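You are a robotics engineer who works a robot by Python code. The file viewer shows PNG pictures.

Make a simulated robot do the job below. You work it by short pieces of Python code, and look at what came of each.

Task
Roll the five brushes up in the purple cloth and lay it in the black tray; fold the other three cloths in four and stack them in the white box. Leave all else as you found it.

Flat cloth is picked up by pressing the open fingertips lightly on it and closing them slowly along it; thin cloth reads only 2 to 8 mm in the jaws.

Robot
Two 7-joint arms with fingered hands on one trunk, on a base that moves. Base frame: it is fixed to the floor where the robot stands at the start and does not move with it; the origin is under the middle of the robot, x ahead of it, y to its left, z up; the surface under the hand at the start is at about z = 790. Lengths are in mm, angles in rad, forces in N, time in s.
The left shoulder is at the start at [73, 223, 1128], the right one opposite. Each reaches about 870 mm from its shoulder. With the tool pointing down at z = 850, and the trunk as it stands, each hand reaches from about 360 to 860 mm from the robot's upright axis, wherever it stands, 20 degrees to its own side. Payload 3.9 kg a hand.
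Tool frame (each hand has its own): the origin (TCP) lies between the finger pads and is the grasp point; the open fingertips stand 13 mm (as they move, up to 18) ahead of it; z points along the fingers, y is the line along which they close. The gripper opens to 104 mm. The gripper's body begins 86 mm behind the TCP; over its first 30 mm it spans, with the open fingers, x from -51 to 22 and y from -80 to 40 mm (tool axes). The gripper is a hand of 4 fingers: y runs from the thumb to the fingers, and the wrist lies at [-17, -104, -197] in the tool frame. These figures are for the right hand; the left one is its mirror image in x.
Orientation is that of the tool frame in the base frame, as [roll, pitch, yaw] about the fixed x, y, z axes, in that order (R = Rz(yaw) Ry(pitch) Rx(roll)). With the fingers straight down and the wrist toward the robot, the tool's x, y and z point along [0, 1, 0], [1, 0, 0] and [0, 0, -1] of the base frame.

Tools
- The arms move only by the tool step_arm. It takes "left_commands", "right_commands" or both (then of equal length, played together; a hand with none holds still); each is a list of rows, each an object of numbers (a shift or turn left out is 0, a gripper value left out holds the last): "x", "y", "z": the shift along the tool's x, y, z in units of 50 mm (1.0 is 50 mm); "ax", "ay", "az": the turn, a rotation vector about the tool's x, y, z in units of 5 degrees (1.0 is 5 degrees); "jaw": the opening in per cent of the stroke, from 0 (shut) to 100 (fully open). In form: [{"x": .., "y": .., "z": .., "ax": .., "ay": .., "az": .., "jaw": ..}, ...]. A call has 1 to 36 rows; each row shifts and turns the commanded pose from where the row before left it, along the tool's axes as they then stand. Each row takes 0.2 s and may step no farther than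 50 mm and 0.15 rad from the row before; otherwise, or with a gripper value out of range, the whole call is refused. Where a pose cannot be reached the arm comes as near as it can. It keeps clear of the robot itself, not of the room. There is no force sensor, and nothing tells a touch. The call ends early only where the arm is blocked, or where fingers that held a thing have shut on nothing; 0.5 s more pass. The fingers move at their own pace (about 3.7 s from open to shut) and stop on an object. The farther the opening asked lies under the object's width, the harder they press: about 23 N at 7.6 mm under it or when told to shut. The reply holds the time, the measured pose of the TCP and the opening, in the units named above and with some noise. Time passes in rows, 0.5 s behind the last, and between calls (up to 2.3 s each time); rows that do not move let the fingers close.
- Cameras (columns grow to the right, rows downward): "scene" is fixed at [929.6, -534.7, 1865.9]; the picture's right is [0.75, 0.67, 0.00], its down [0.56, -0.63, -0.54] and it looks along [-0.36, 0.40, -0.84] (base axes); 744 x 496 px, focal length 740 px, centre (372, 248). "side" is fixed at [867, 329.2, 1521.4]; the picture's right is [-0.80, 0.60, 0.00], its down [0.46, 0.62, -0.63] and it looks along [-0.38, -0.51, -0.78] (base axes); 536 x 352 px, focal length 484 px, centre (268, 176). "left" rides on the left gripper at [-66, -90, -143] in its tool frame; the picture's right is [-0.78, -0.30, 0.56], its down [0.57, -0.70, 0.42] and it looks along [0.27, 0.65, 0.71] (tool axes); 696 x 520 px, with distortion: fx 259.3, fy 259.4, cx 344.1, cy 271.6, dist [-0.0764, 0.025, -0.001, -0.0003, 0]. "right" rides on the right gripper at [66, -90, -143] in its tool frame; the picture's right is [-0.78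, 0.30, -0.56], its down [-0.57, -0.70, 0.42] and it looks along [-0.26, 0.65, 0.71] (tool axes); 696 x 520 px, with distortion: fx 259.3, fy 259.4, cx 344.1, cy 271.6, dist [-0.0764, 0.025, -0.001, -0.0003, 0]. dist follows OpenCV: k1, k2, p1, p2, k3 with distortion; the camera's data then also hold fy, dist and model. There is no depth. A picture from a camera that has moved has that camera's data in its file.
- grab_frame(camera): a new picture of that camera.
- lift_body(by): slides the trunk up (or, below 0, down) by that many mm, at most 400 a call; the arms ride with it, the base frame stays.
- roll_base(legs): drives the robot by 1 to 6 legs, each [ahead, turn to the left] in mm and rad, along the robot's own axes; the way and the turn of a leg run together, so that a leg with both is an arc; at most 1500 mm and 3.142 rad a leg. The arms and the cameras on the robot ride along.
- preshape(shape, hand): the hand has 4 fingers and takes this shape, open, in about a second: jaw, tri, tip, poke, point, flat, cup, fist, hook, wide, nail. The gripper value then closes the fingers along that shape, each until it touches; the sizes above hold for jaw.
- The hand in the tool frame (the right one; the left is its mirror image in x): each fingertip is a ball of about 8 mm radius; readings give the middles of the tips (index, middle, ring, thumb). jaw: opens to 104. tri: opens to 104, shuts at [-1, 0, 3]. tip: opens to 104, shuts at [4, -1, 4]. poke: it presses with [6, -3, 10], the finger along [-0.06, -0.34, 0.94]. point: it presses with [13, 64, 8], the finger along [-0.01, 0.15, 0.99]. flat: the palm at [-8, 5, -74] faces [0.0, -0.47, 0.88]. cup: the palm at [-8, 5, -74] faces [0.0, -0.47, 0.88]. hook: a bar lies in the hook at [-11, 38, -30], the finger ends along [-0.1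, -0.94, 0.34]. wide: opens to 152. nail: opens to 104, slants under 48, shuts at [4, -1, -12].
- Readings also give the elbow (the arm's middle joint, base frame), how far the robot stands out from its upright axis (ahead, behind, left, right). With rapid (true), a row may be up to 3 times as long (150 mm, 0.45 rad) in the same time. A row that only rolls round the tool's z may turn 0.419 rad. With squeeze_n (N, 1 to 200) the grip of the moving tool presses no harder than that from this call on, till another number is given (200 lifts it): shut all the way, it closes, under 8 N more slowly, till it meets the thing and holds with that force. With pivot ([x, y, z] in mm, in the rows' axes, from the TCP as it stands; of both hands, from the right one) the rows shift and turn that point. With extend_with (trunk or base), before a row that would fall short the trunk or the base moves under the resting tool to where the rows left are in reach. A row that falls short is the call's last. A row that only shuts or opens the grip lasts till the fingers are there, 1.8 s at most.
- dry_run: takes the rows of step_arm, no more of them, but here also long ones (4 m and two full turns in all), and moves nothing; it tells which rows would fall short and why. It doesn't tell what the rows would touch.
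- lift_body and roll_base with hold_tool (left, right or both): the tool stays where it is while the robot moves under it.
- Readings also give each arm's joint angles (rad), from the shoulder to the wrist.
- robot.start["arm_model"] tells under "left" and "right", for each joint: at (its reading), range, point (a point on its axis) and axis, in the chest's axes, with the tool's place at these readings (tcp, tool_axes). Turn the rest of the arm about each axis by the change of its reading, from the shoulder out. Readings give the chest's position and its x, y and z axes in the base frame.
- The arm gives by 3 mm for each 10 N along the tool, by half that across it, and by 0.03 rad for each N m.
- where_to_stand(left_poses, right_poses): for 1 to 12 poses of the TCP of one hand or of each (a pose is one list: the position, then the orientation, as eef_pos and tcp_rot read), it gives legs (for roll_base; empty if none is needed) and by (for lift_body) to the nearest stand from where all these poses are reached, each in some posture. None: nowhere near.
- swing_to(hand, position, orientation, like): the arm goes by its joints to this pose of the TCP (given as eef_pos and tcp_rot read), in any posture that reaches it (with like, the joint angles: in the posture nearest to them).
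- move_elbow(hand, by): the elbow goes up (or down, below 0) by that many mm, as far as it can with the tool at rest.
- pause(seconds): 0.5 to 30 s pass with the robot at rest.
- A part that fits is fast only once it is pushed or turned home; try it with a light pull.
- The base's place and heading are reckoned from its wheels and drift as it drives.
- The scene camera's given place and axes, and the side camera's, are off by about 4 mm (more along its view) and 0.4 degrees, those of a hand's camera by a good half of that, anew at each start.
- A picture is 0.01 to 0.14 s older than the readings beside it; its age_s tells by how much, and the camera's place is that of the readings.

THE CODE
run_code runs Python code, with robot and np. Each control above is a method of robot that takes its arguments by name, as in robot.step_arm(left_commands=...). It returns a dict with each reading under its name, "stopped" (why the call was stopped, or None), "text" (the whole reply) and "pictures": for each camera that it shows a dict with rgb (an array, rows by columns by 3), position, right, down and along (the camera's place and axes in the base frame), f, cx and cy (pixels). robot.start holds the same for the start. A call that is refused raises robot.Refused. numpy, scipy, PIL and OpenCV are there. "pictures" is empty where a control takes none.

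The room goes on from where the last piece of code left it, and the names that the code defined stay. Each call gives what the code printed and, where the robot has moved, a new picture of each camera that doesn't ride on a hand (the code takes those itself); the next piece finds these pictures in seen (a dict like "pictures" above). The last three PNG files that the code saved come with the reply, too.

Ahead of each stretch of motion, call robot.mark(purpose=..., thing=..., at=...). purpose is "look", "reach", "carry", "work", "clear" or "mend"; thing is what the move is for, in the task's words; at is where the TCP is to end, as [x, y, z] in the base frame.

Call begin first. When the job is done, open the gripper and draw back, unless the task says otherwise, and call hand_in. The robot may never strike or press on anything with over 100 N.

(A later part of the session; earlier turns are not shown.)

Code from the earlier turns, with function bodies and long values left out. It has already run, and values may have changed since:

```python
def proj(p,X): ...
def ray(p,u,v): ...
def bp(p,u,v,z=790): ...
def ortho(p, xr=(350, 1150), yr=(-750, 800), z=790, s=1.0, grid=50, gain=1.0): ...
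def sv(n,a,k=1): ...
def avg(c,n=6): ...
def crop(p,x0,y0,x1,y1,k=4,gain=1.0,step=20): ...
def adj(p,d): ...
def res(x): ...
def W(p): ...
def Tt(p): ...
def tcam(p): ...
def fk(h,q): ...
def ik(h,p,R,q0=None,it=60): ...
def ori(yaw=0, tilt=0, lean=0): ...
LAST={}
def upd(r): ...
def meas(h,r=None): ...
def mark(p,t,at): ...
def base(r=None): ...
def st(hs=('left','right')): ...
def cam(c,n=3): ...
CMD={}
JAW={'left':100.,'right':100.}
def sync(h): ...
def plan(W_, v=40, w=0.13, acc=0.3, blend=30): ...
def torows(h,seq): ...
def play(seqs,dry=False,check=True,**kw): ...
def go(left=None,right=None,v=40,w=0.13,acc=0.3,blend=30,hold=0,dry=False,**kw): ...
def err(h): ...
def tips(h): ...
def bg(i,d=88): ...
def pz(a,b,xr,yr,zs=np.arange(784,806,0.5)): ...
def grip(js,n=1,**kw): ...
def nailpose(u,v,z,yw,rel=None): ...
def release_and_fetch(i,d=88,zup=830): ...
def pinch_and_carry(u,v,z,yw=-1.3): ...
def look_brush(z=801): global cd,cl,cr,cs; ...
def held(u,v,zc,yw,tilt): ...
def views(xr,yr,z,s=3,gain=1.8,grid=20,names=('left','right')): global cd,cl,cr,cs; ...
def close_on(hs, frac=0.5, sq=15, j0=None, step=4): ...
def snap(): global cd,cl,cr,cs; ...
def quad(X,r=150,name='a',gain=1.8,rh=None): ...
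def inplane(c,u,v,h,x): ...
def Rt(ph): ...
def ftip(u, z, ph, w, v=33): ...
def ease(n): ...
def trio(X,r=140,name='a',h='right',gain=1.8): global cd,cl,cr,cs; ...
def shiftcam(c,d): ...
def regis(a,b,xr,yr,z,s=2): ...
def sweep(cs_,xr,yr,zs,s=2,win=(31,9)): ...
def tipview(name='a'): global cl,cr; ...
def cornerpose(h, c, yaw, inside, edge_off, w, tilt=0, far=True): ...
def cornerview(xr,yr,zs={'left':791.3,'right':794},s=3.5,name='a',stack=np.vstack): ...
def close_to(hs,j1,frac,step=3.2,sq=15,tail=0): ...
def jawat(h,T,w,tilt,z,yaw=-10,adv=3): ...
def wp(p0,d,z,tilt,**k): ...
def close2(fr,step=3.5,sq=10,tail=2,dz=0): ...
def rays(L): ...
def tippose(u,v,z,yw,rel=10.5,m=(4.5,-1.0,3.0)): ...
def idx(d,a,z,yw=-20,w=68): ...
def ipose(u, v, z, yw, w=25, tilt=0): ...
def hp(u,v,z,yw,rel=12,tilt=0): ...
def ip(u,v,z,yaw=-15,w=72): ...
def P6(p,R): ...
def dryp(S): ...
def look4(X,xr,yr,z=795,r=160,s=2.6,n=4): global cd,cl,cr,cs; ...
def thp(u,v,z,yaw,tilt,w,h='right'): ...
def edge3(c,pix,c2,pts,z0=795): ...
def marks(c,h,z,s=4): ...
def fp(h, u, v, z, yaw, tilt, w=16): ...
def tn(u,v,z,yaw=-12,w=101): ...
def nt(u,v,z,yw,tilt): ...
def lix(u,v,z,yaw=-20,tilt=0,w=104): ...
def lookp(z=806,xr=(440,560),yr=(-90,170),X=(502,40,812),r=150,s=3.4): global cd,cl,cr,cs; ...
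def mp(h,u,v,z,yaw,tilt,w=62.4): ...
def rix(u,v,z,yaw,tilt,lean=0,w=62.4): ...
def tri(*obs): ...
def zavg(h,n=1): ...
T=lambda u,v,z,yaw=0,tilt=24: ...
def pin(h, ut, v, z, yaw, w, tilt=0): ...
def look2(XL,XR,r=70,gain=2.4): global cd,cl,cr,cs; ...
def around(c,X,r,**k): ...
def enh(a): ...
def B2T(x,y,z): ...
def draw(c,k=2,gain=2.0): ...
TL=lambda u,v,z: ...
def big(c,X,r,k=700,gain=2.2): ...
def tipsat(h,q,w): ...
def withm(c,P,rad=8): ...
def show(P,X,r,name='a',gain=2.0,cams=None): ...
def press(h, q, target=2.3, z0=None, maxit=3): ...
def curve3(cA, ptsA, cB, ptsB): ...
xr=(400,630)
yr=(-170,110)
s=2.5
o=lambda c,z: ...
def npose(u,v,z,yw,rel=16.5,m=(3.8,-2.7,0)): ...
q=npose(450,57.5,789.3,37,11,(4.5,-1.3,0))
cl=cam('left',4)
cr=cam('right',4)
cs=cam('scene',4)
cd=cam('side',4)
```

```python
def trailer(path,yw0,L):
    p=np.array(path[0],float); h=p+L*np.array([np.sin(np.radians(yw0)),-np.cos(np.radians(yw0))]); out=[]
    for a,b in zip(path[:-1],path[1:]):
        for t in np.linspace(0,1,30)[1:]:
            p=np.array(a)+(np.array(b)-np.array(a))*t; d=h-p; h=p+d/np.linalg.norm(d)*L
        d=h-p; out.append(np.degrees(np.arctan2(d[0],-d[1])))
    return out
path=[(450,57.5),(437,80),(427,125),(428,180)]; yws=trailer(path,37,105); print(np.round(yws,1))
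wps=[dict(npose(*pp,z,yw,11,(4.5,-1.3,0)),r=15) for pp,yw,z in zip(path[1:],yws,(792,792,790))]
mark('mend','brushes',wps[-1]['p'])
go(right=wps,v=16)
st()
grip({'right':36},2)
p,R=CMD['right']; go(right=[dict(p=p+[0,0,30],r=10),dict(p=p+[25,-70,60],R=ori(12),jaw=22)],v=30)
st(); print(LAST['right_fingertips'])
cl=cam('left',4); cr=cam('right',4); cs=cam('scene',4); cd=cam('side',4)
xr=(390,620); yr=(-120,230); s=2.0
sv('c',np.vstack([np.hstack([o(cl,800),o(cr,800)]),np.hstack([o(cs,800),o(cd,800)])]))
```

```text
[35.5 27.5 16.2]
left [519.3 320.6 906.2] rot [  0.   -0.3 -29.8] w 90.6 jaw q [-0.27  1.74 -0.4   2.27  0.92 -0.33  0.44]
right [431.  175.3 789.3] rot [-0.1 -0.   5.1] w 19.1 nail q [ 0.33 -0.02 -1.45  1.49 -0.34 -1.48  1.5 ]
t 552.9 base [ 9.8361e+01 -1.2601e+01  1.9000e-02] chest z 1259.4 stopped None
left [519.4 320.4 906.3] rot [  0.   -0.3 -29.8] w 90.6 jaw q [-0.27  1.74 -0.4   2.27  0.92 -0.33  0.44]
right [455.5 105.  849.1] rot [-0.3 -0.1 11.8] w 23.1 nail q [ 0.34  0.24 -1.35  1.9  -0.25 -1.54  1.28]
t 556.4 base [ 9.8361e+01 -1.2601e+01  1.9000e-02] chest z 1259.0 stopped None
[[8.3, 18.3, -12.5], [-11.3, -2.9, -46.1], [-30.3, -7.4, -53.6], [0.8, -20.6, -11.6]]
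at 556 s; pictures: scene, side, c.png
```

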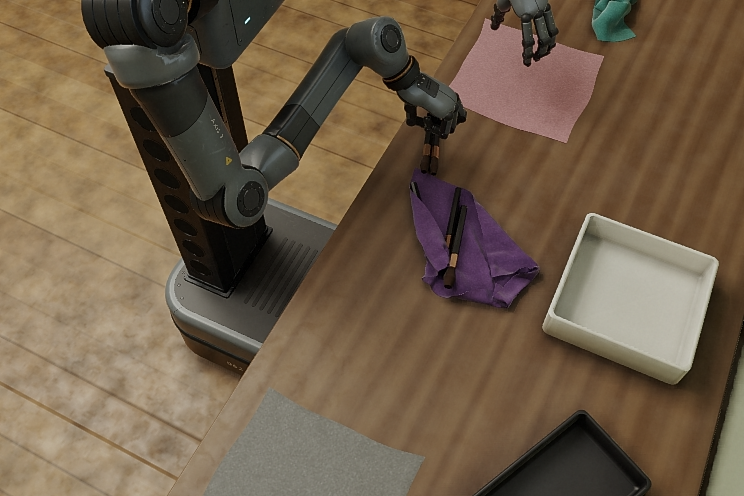

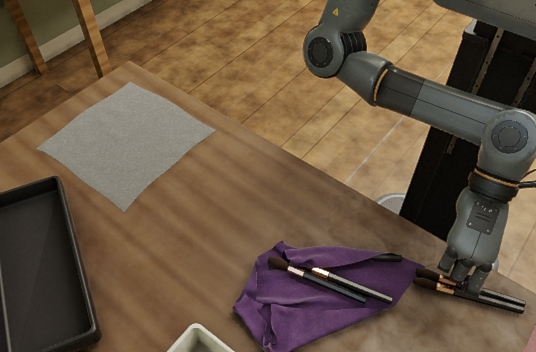

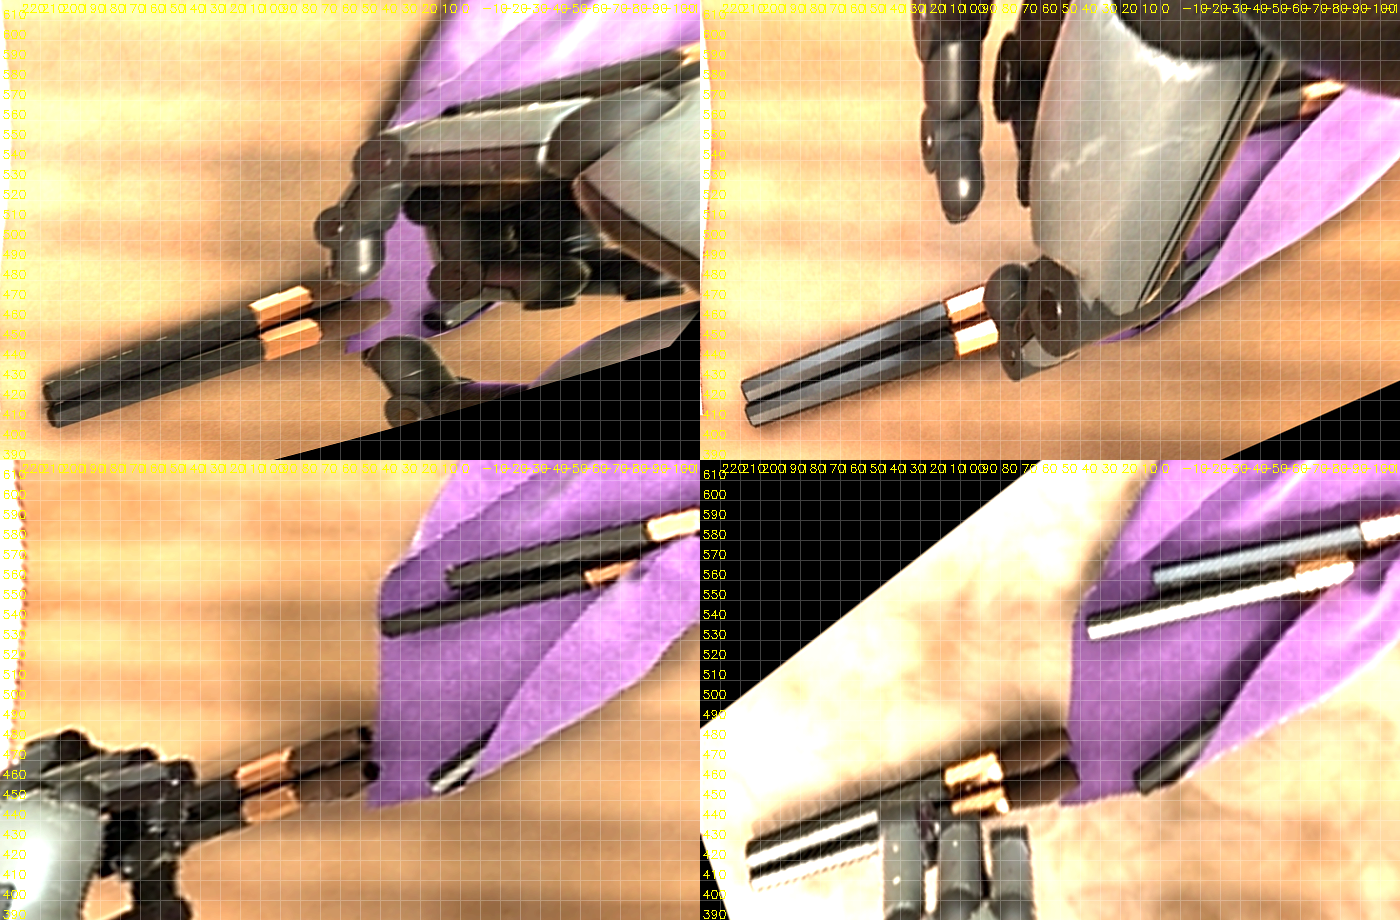

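```python
q=npose(537.5,21,790.7,17)
mark('mend','brushes',q['p'])
go(right=[dict(p=q['p']+[-4,6,34],R=q['R'],r=15),dict(p=q['p']+[0,0,9],R=q['R'],r=2,v=16),dict(p=q['p'],R=q['R'],v=5)],v=30)
print(zavg('right'),tips('right').round(1))
grip({'right':0},1,squeeze_n=5)
st()
cl=cam('left',4); cr=cam('right',4); cs=cam('scene',4); cd=cam('side',4)
show([],(540,15,800),70)
```

```text
[ 1.03045132 -0.24685598 -0.5       ] [[559.5  25.5 802.7]
 [538.4   5.6 836.3]
 [534.1 -13.4 843.8]
 [521.3  17.5 803.1]]
left [519.3 320.5 906.3] rot [  0.   -0.3 -29.8] w 90.6 jaw q [-0.27  1.74 -0.4   2.27  0.92 -0.33  0.44]
right [541.2  17.  790.6] rot [ 0.  -0.1  0.6] w 5.7 nail q [ 0.31  0.38 -1.18  1.76 -0.21 -1.34  1.35]
t 560.2 base [ 9.8361e+01 -1.2601e+01  1.9000e-02] chest z 1259.4 stopped None
at 560 s; pictures: scene, side, a.png
```

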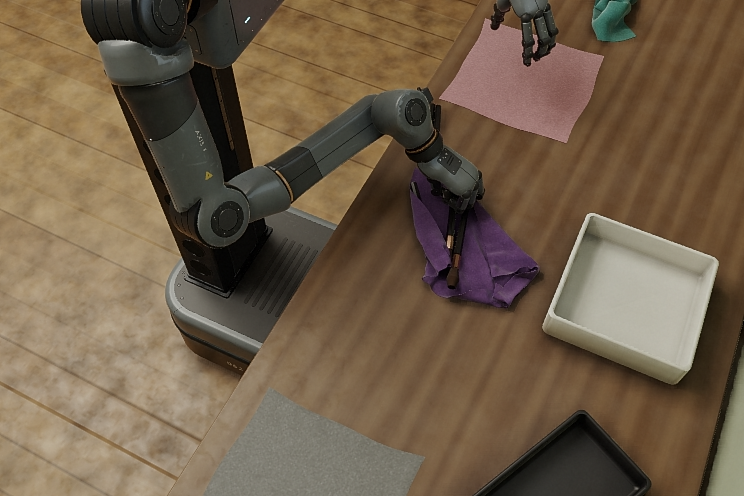

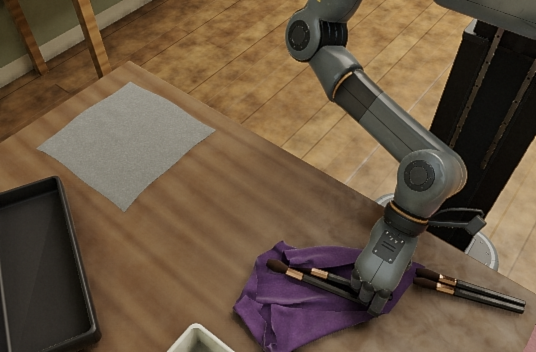

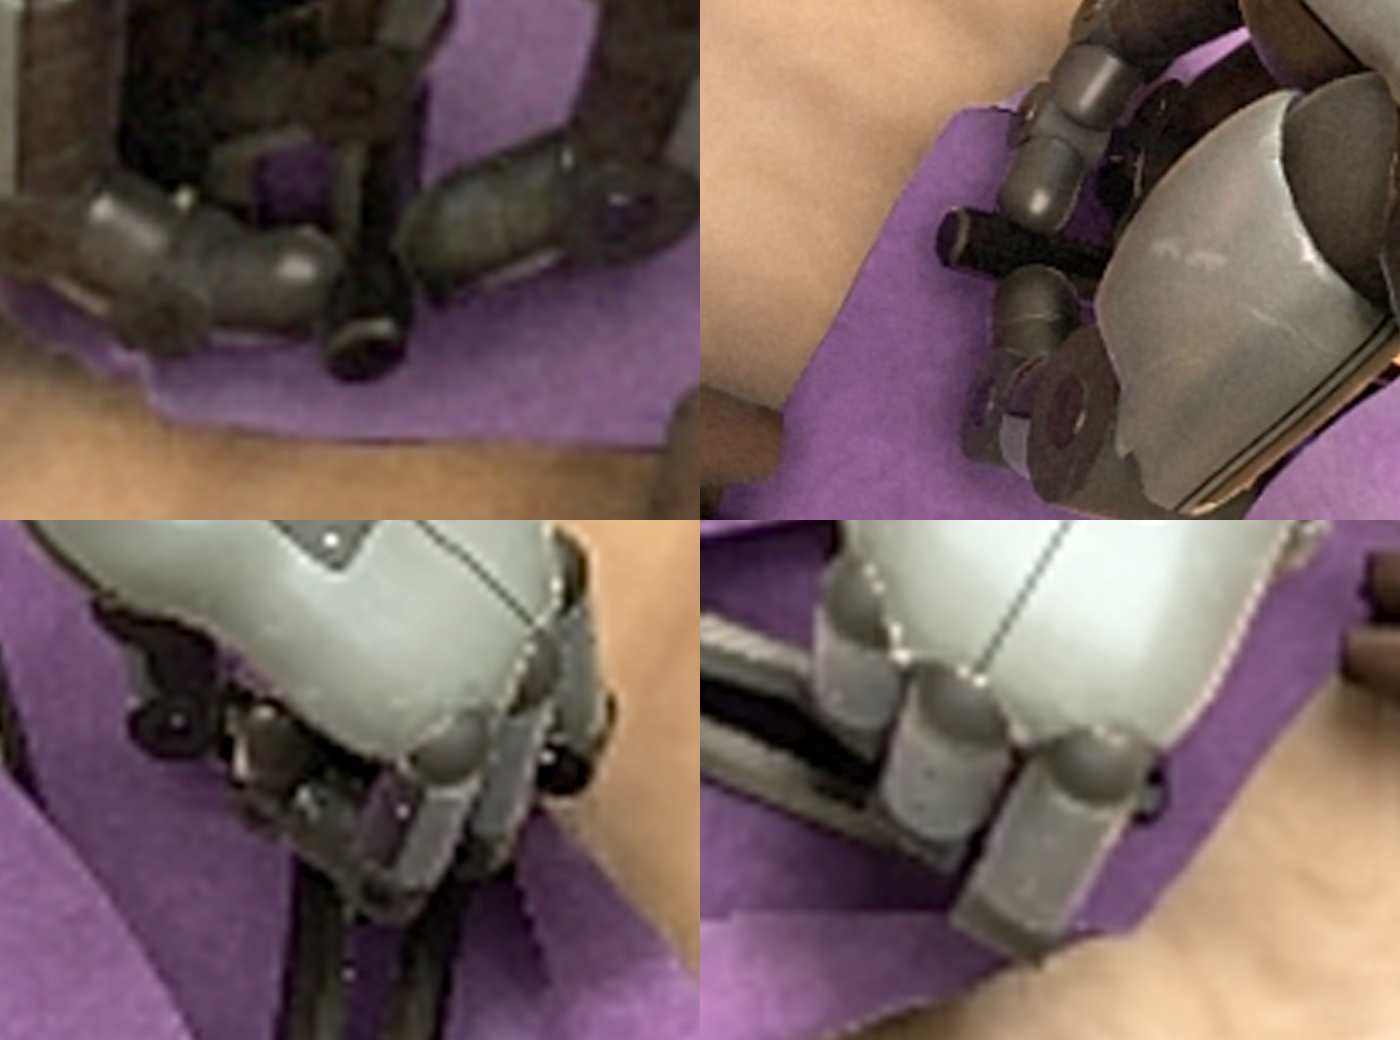

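```python
path=[(537.5,21),(523,66),(506,130),(497,187)]; yws=trailer(path,17,115); print(np.round(yws,1))
wps=[dict(npose(*pp,z,yw),r=15) for pp,yw,z in zip(path[1:],yws,(797,796,790))]
mark('mend','brushes',wps[-1]['p'])
go(right=wps,v=18)
st()
grip({'right':22},2)
p,R=CMD['right']; q=npose(583,-74,850,14)
mark('mend','brushes',q['p'])
go(right=[dict(p=p+[0,0,35],r=15),dict(p=[545,40,870],r=50),q],v=40)
st()
cl=cam('left',4); cr=cam('right',4); cs=cam('scene',4); cd=cam('side',4)
xr=(430,660); yr=(-190,90); s=2.5
sv('c',np.vstack([np.hstack([o(cl,801),o(cr,801)]),np.hstack([o(cs,801),o(cd,801)])]))
```

```text
[17.3 16.2 13.4]
left [519.3 320.4 906.3] rot [  0.   -0.3 -29.8] w 90.6 jaw q [-0.27  1.74 -0.4   2.27  0.92 -0.33  0.44]
right [500.9 183.2 789.9] rot [ 0.1 -0.  -3.1] w 5.5 nail q [ 0.53 -0.09 -1.4   1.31 -0.15 -1.48  1.64]
t 563.1 base [ 9.8361e+01 -1.2601e+01  1.9000e-02] chest z 1259.0 stopped None
left [519.2 320.3 906.3] rot [  0.   -0.3 -29.8] w 90.6 jaw q [-0.27  1.74 -0.4   2.27  0.92 -0.33  0.44]
right [586.4 -78.6 849.9] rot [ 0.2 -0.1 -2.4] w 24.2 nail q [ 0.45  0.74 -1.14  2.01  0.06 -1.34  1.4 ]
t 567.2 base [ 9.8361e+01 -1.2601e+01  1.9000e-02] chest z 1259.3 stopped None
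at 567 s; pictures: scene, side, c.png
```

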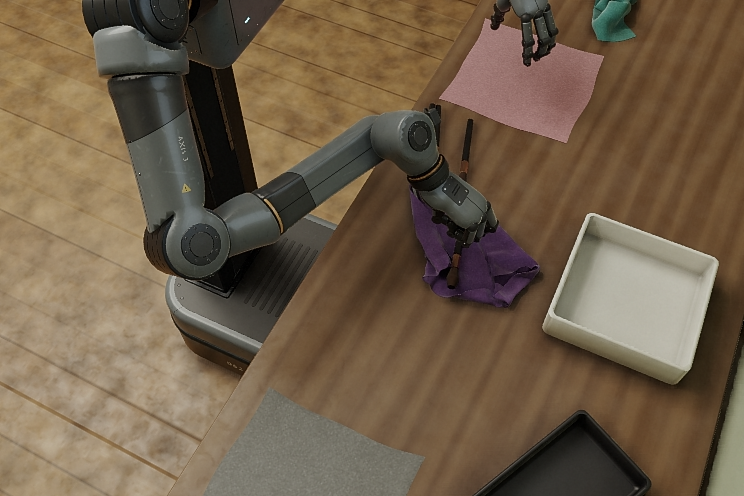

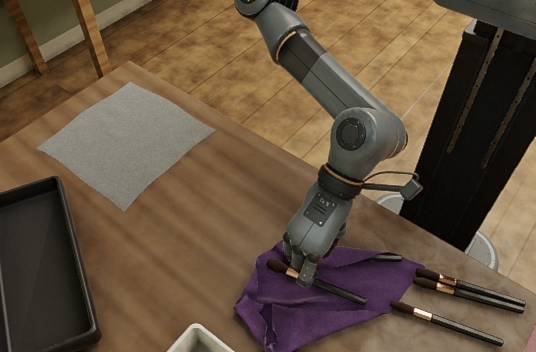

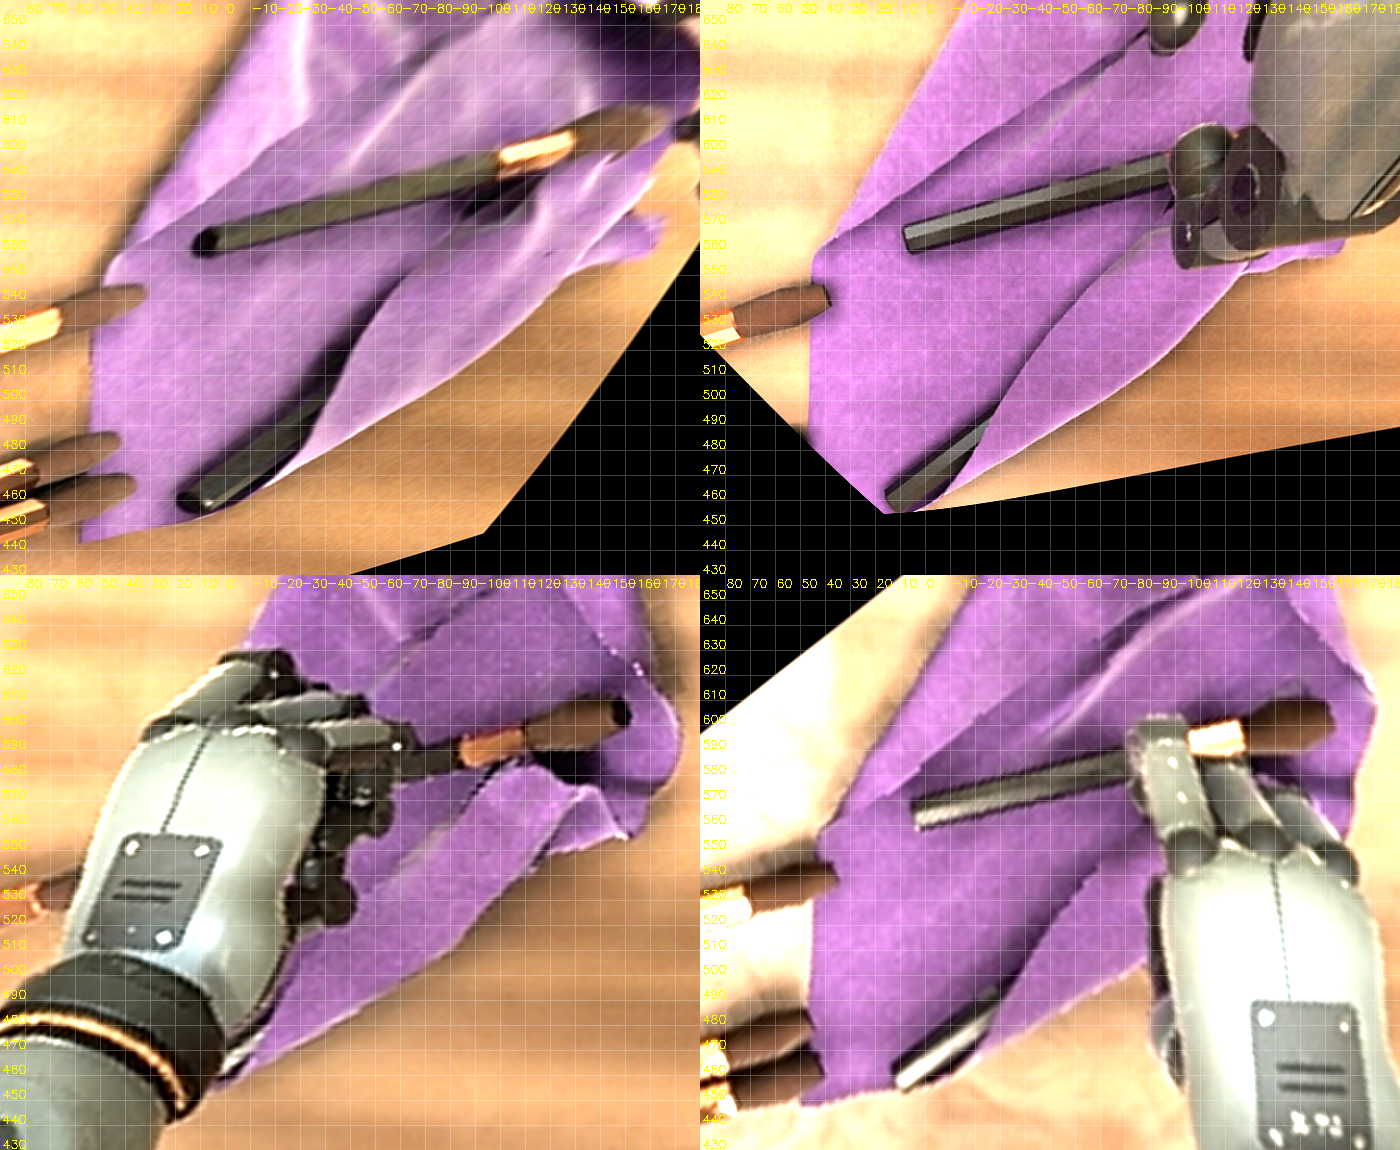

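```python
q=npose(582,-57,790.7,15)
mark('mend','brushes',q['p'])
go(right=[dict(p=q['p']+[0,0,28],R=q['R'],r=10),dict(p=q['p']+[0,0,8],R=q['R'],r=2,v=16),dict(p=q['p'],R=q['R'],v=5)],v=25)
print(zavg('right'))
grip({'right':0},1,squeeze_n=5)
st(); w_=LAST['right_grip_width']
if 5<w_<16:
    path=[(582,-57),(579,-48),(570,0),(561,70),(558,145)]; yws=trailer(path,15,75); print(np.round(yws,1))
    wps=[dict(npose(*pp,z,yw),r=15) for pp,yw,z in zip(path[1:],yws,(801,806,804,790.5))]; wps[0]['v']=8
    mark('mend','brushes',wps[-1]['p'])
    go(right=wps,v=20)
    st()
    grip({'right':22},2)
    p,R=CMD['right']; q=npose(470,10,850,38)
    mark('mend','brushes',q['p'])
    go(right=[dict(p=p+[0,0,35],r=15),dict(p=[510,70,865],R=ori(5),r=50),q],v=40)
    st()
cl=cam('left',4); cr=cam('right',4); cs=cam('scene',4); cd=cam('side',4)
xr=(400,630); yr=(-170,110); s=2.5
sv('c',np.vstack([np.hstack([o(cl,801),o(cr,801)]),np.hstack([o(cs,801),o(cd,801)])]))
```

```text
[ 0.66599219 -0.43938254 -0.2       ]
left [519.2 320.7 905.9] rot [  0.   -0.3 -29.8] w 90.6 jaw q [-0.28  1.74 -0.4   2.27  0.92 -0.32  0.44]
right [585.1 -61.5 790.6] rot [-0.1 -0.1 -1.7] w 7.0 nail q [ 0.44  0.65 -1.22  1.83 -0.03 -1.24  1.46]
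t 570.5 base [ 9.8361e+01 -1.2601e+01  1.9000e-02] chest z 1258.1 stopped None
[15.4 13.1  9.6  5. ]
left [519.1 320.7 905.9] rot [  0.   -0.3 -29.8] w 90.6 jaw q [-0.27  1.74 -0.4   2.27  0.92 -0.33  0.44]
right [560.8 140.5 790.6] rot [  0.   -0.  -11.6] w 6.8 nail q [ 0.6  -0.02 -1.32  1.28 -0.09 -1.48  1.68]
t 573.8 base [ 9.8361e+01 -1.2601e+01  1.9000e-02] chest z 1259.0 stopped None
left [519.3 320.6 905.9] rot [  0.   -0.3 -29.8] w 90.6 jaw q [-0.27  1.74 -0.4   2.27  0.92 -0.33  0.44]
right [474.6   7.8 849.9] rot [-0.1 -0.1 21.3] w 24.4 nail q [ 0.45  0.7  -1.38  2.17 -0.06 -1.3   1.27]
t 577.5 base [ 9.8361e+01 -1.2601e+01  1.9000e-02] chest z 1259.0 stopped None
at 577 s; pictures: scene, side, c.png
```

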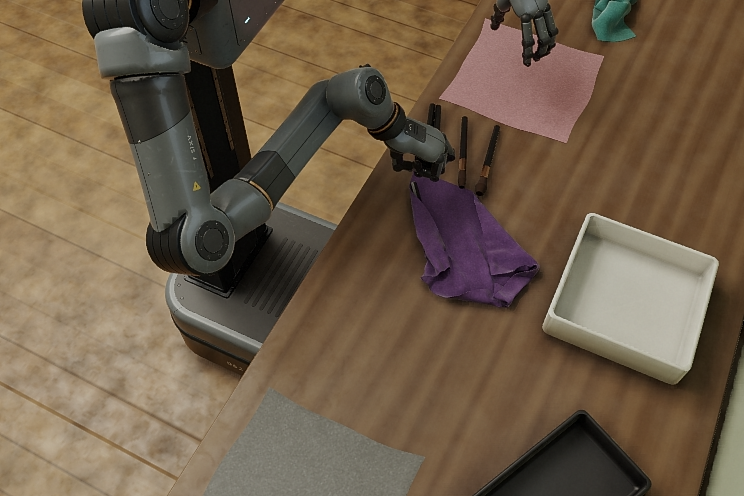

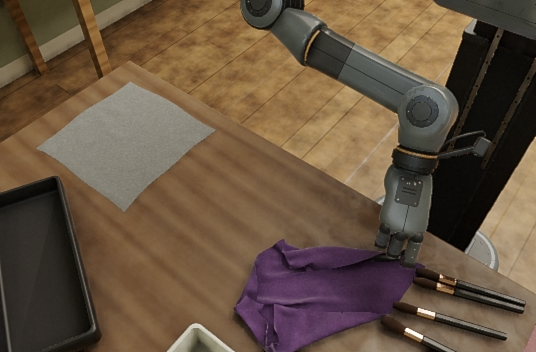

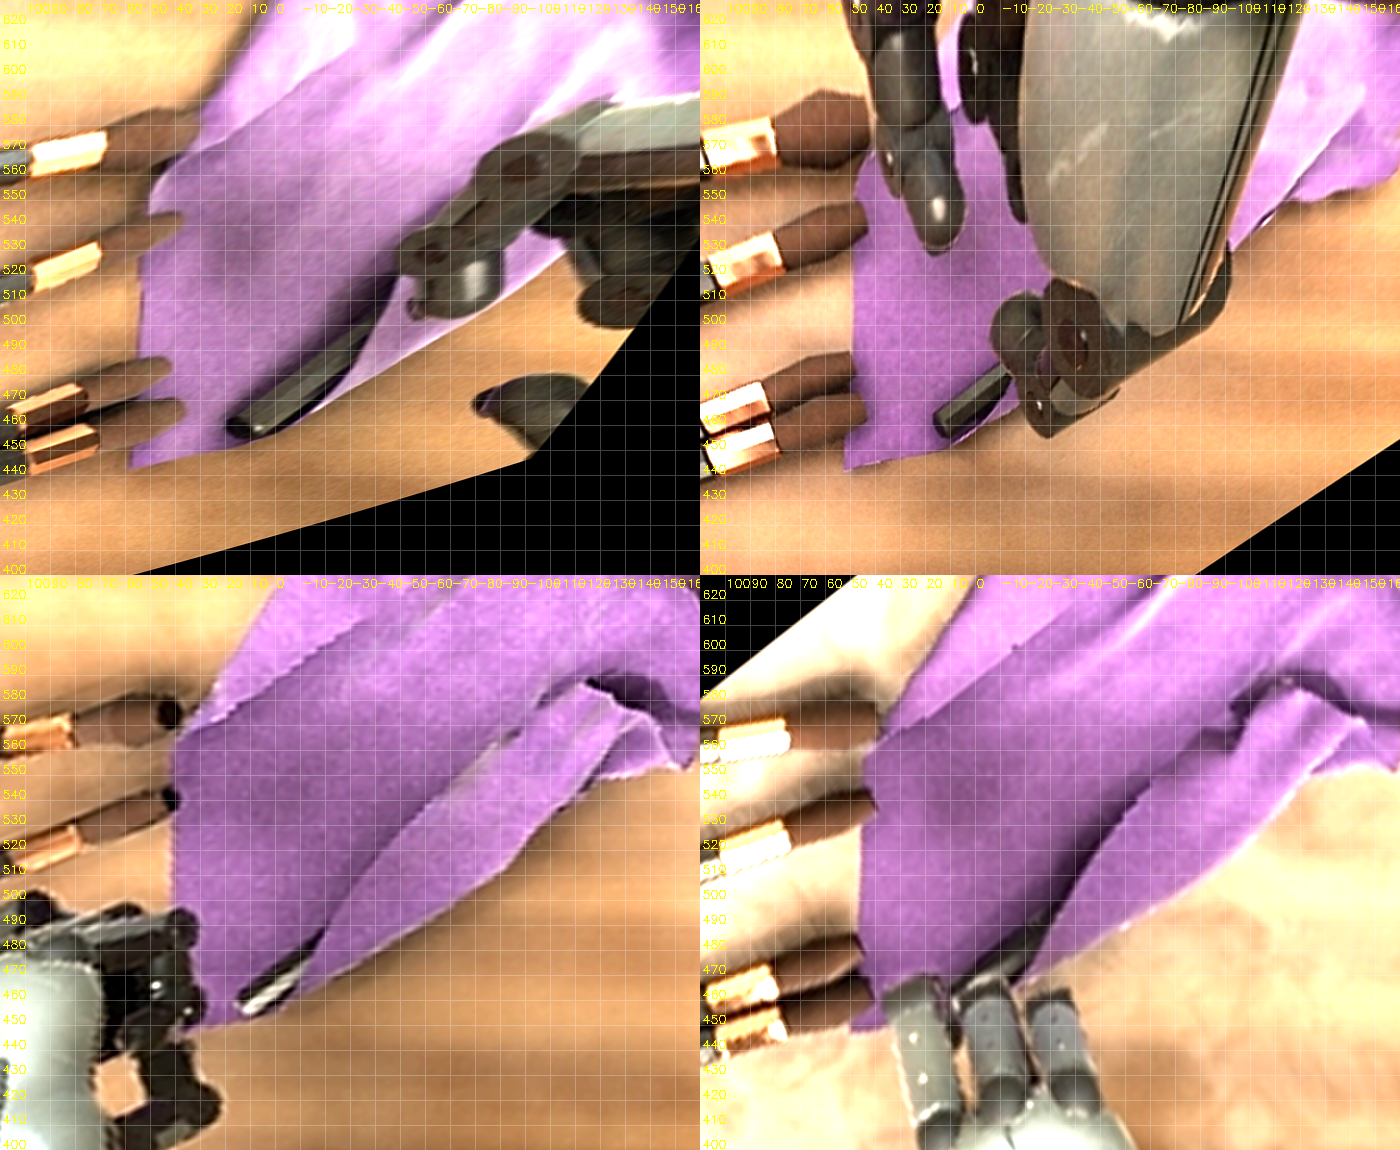

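```python
cl=cam('left',8); cs=cam('scene',8); cd=cam('side',8)
quad(np.array([570,-125,805.]),r=60,name='a',gain=2.2)
```

```text
at 577 s; pictures: a.png
```

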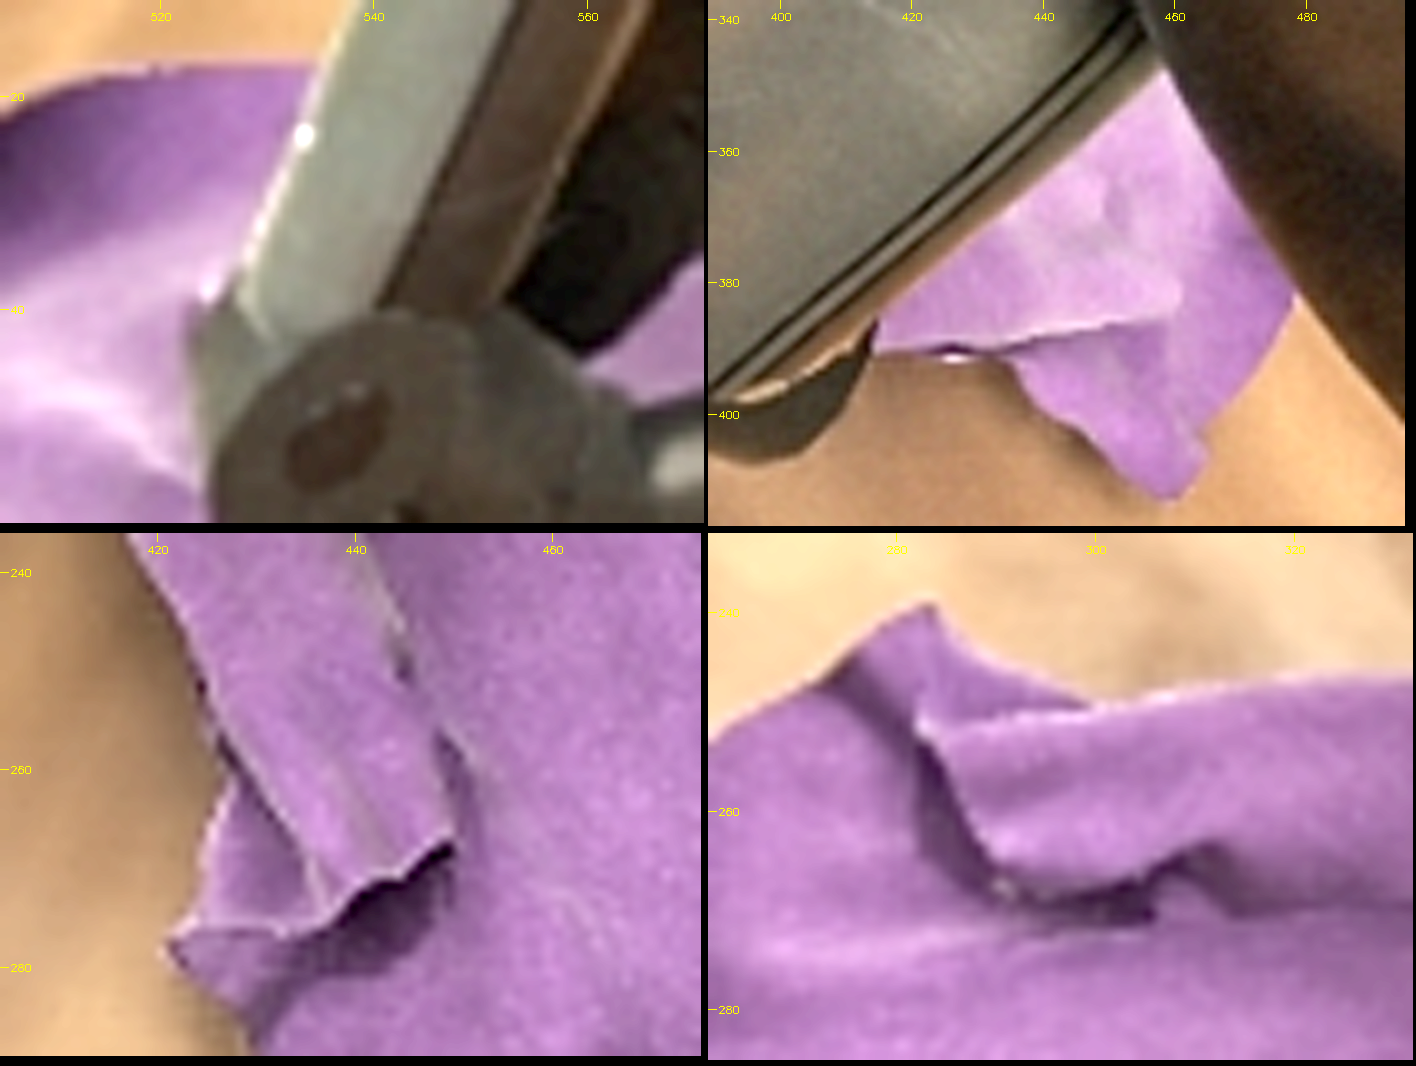

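```python
print('ridge end',tri((cs,437,274.5),(cd,282,251.5),(cr,461,382)))
print('front end',tri((cs,450,267),(cd,290,268)))
print('rear tip',tri((cs,421,277.5),(cd,283.5,239),(cr,459,413)))
print('notch',tri((cs,448,256),(cd,308,265)))
print('corner?',tri((cs,452,263),(cd,306,271)))
print(curve3(cs,[(424,249),(428,259),(433,268)],cr,[(415,390),(435,390),(450,386),(461,383)]))
```

```text
ridge end (array([ 578.6, -149.4,  811.7]), [4.1, 2.1, 5.7])
front end (array([ 589. , -124.9,  803. ]), [1.1, 1.1])
rear tip (array([ 554.2, -164.9,  805.4]), [1.5, 1.6, 2.9])
notch (array([ 572.8, -105.1,  805.7]), [4.3, 4.3])
corner? (array([ 579.9, -105.4,  792.1]), [6.7, 6.7])
[[ 5.327e+02 -1.070e+02  7.965e+02  1.800e+00]
 [ 5.458e+02 -1.185e+02  7.900e+02  1.100e+00]
 [ 5.613e+02 -1.328e+02  7.928e+02  1.000e-01]]
at 577 s; pictures: none, as the robot has not moved
```

```python
B=np.array([460.5,14.]); n_=np.array([0.788,0.616]); a_=np.array([0.616,-0.788])
f=lambda t,d,z,yw=38:npose(*(B+t*a_+d*n_),z,yw,11,(4.5,-1.1,0))
q0=f(4,3,792.3)
mark('mend','brushes',f(13,18,790.7)['p'])
go(right=[dict(p=q0['p']+[0,0,25],R=q0['R'],r=10),dict(q0,r=3,v=14),dict(f(5,19,792.3,36),r=3,v=7),dict(f(13,16,790.9,33),v=6)],v=25)
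print(zavg('right'))
cl=cam('left',4); cr=cam('right',4); cs=cam('scene',4); cd=cam('side',4)
show([],(478,12,800),60)
```

```text
[ 1.30406692 -0.63673408 -0.7       ]
at 580 s; pictures: scene, side, a.png
```

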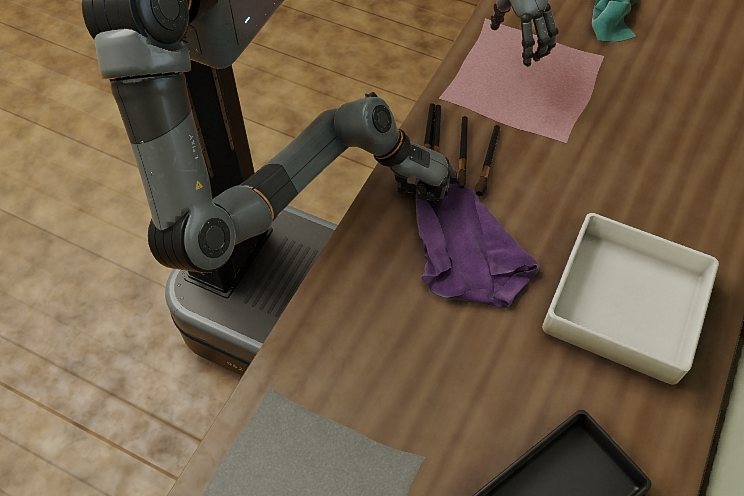

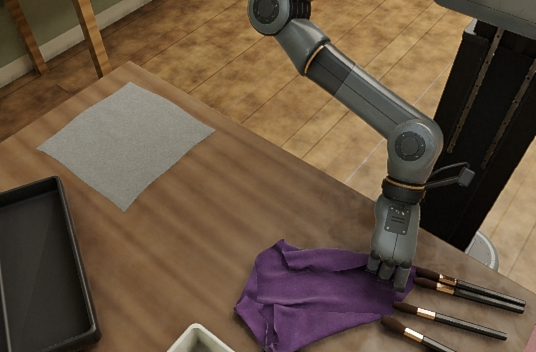

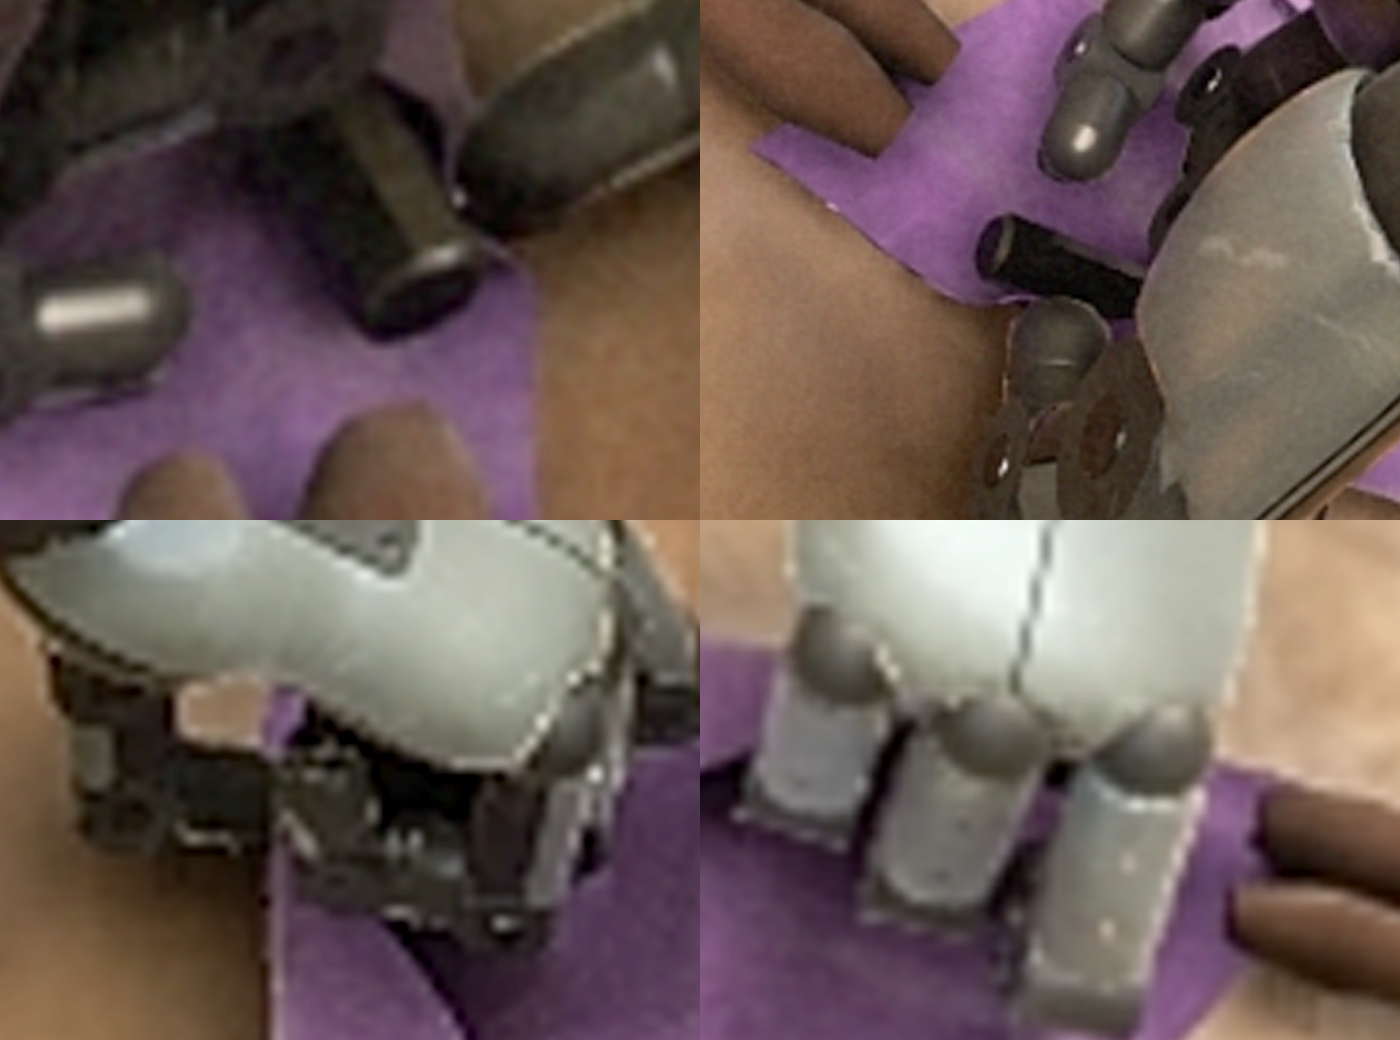

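```python
go(right=[dict(f(11,13,798,33),r=3),dict(f(5,19,797,33),r=2),dict(f(5,20,790.9,33),v=5)],v=7)
print(zavg('right'))
cl=cam('left',4); cr=cam('right',4); cs=cam('scene',4); cd=cam('side',4)
show([],(478,17,800),45)
```

```text
[ 0.85963642 -0.08863573 -0.2       ]
at 581 s; pictures: scene, side, a.png
```

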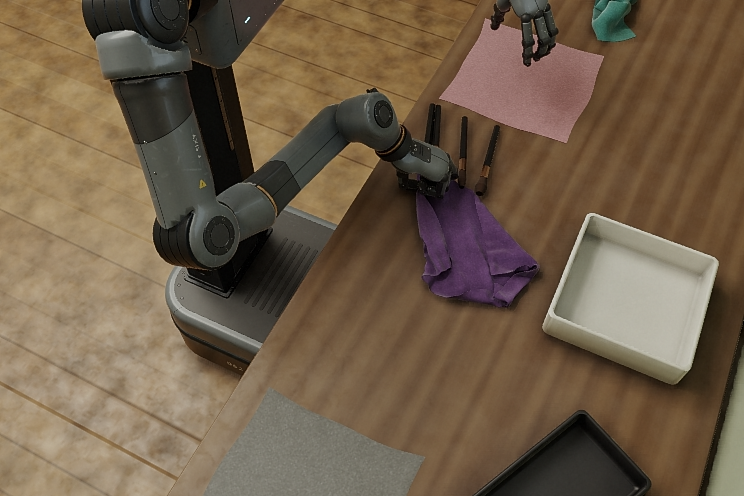

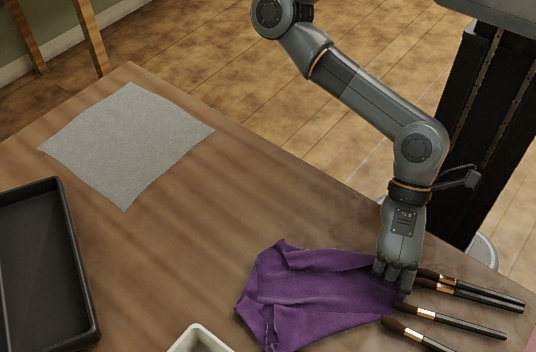

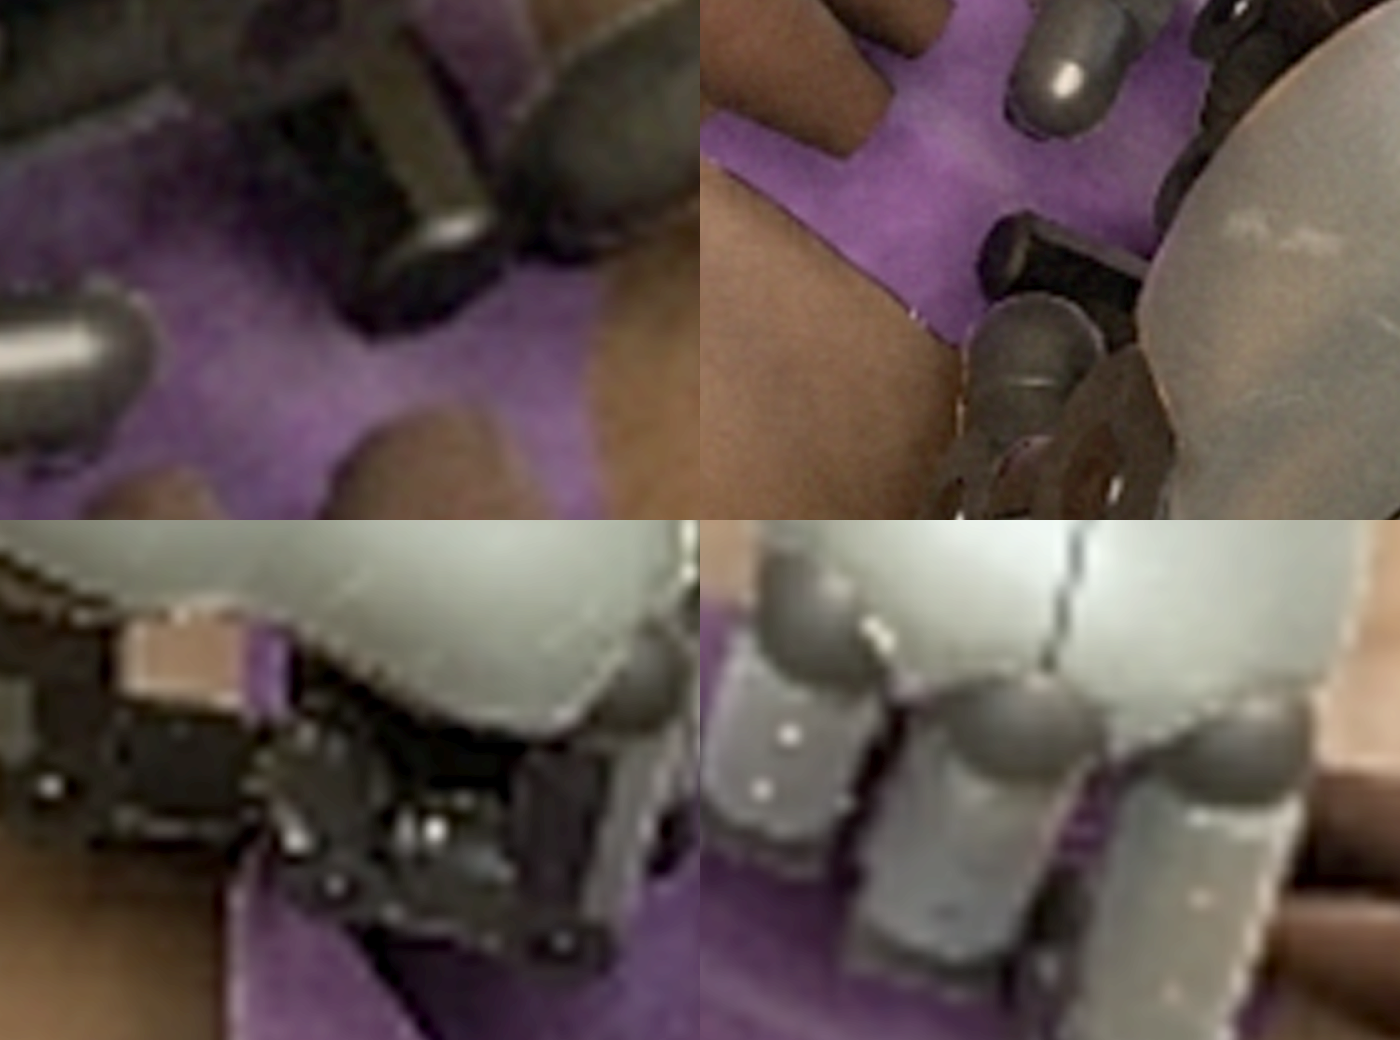

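```python
grip({'right':0},1,squeeze_n=5)
st()
pp=B+5*a_+20*n_
mark('mend','brushes',[pp[0]+22,pp[1]+8,812])
go(right=[dict(npose(*pp+[1,0],800,32,11,(4.5,-1.1,0)),r=4,v=6),dict(npose(*pp+[22,8],812,23,11,(4.5,-1.1,0)))],v=10)
st()
cl=cam('left',4); cr=cam('right',4); cs=cam('scene',4); cd=cam('side',4)
show([],(500,0,805),90)
```

```text
left [519.2 320.7 905.9] rot [  0.   -0.3 -29.8] w 90.6 jaw q [-0.27  1.74 -0.41  2.27  0.92 -0.33  0.44]
right [482.7  18.6 790.8] rot [-0.2 -0.1 21.9] w 5.3 nail q [ 0.42  0.62 -1.42  1.96 -0.13 -1.16  1.29]
t 582.5 base [ 9.8361e+01 -1.2601e+01  1.9000e-02] chest z 1259.4 stopped None
left [519.2 320.8 905.9] rot [  0.   -0.3 -29.8] w 90.6 jaw q [-0.27  1.74 -0.41  2.27  0.92 -0.33  0.44]
right [504.5  26.  812. ] rot [-0.3  0.1 12. ] w 4.8 nail q [ 0.43  0.53 -1.35  1.94 -0.11 -1.33  1.36]
t 584.3 base [ 9.8361e+01 -1.2601e+01  1.9000e-02] chest z 1259.4 stopped None
at 584 s; pictures: scene, side, a.png
```

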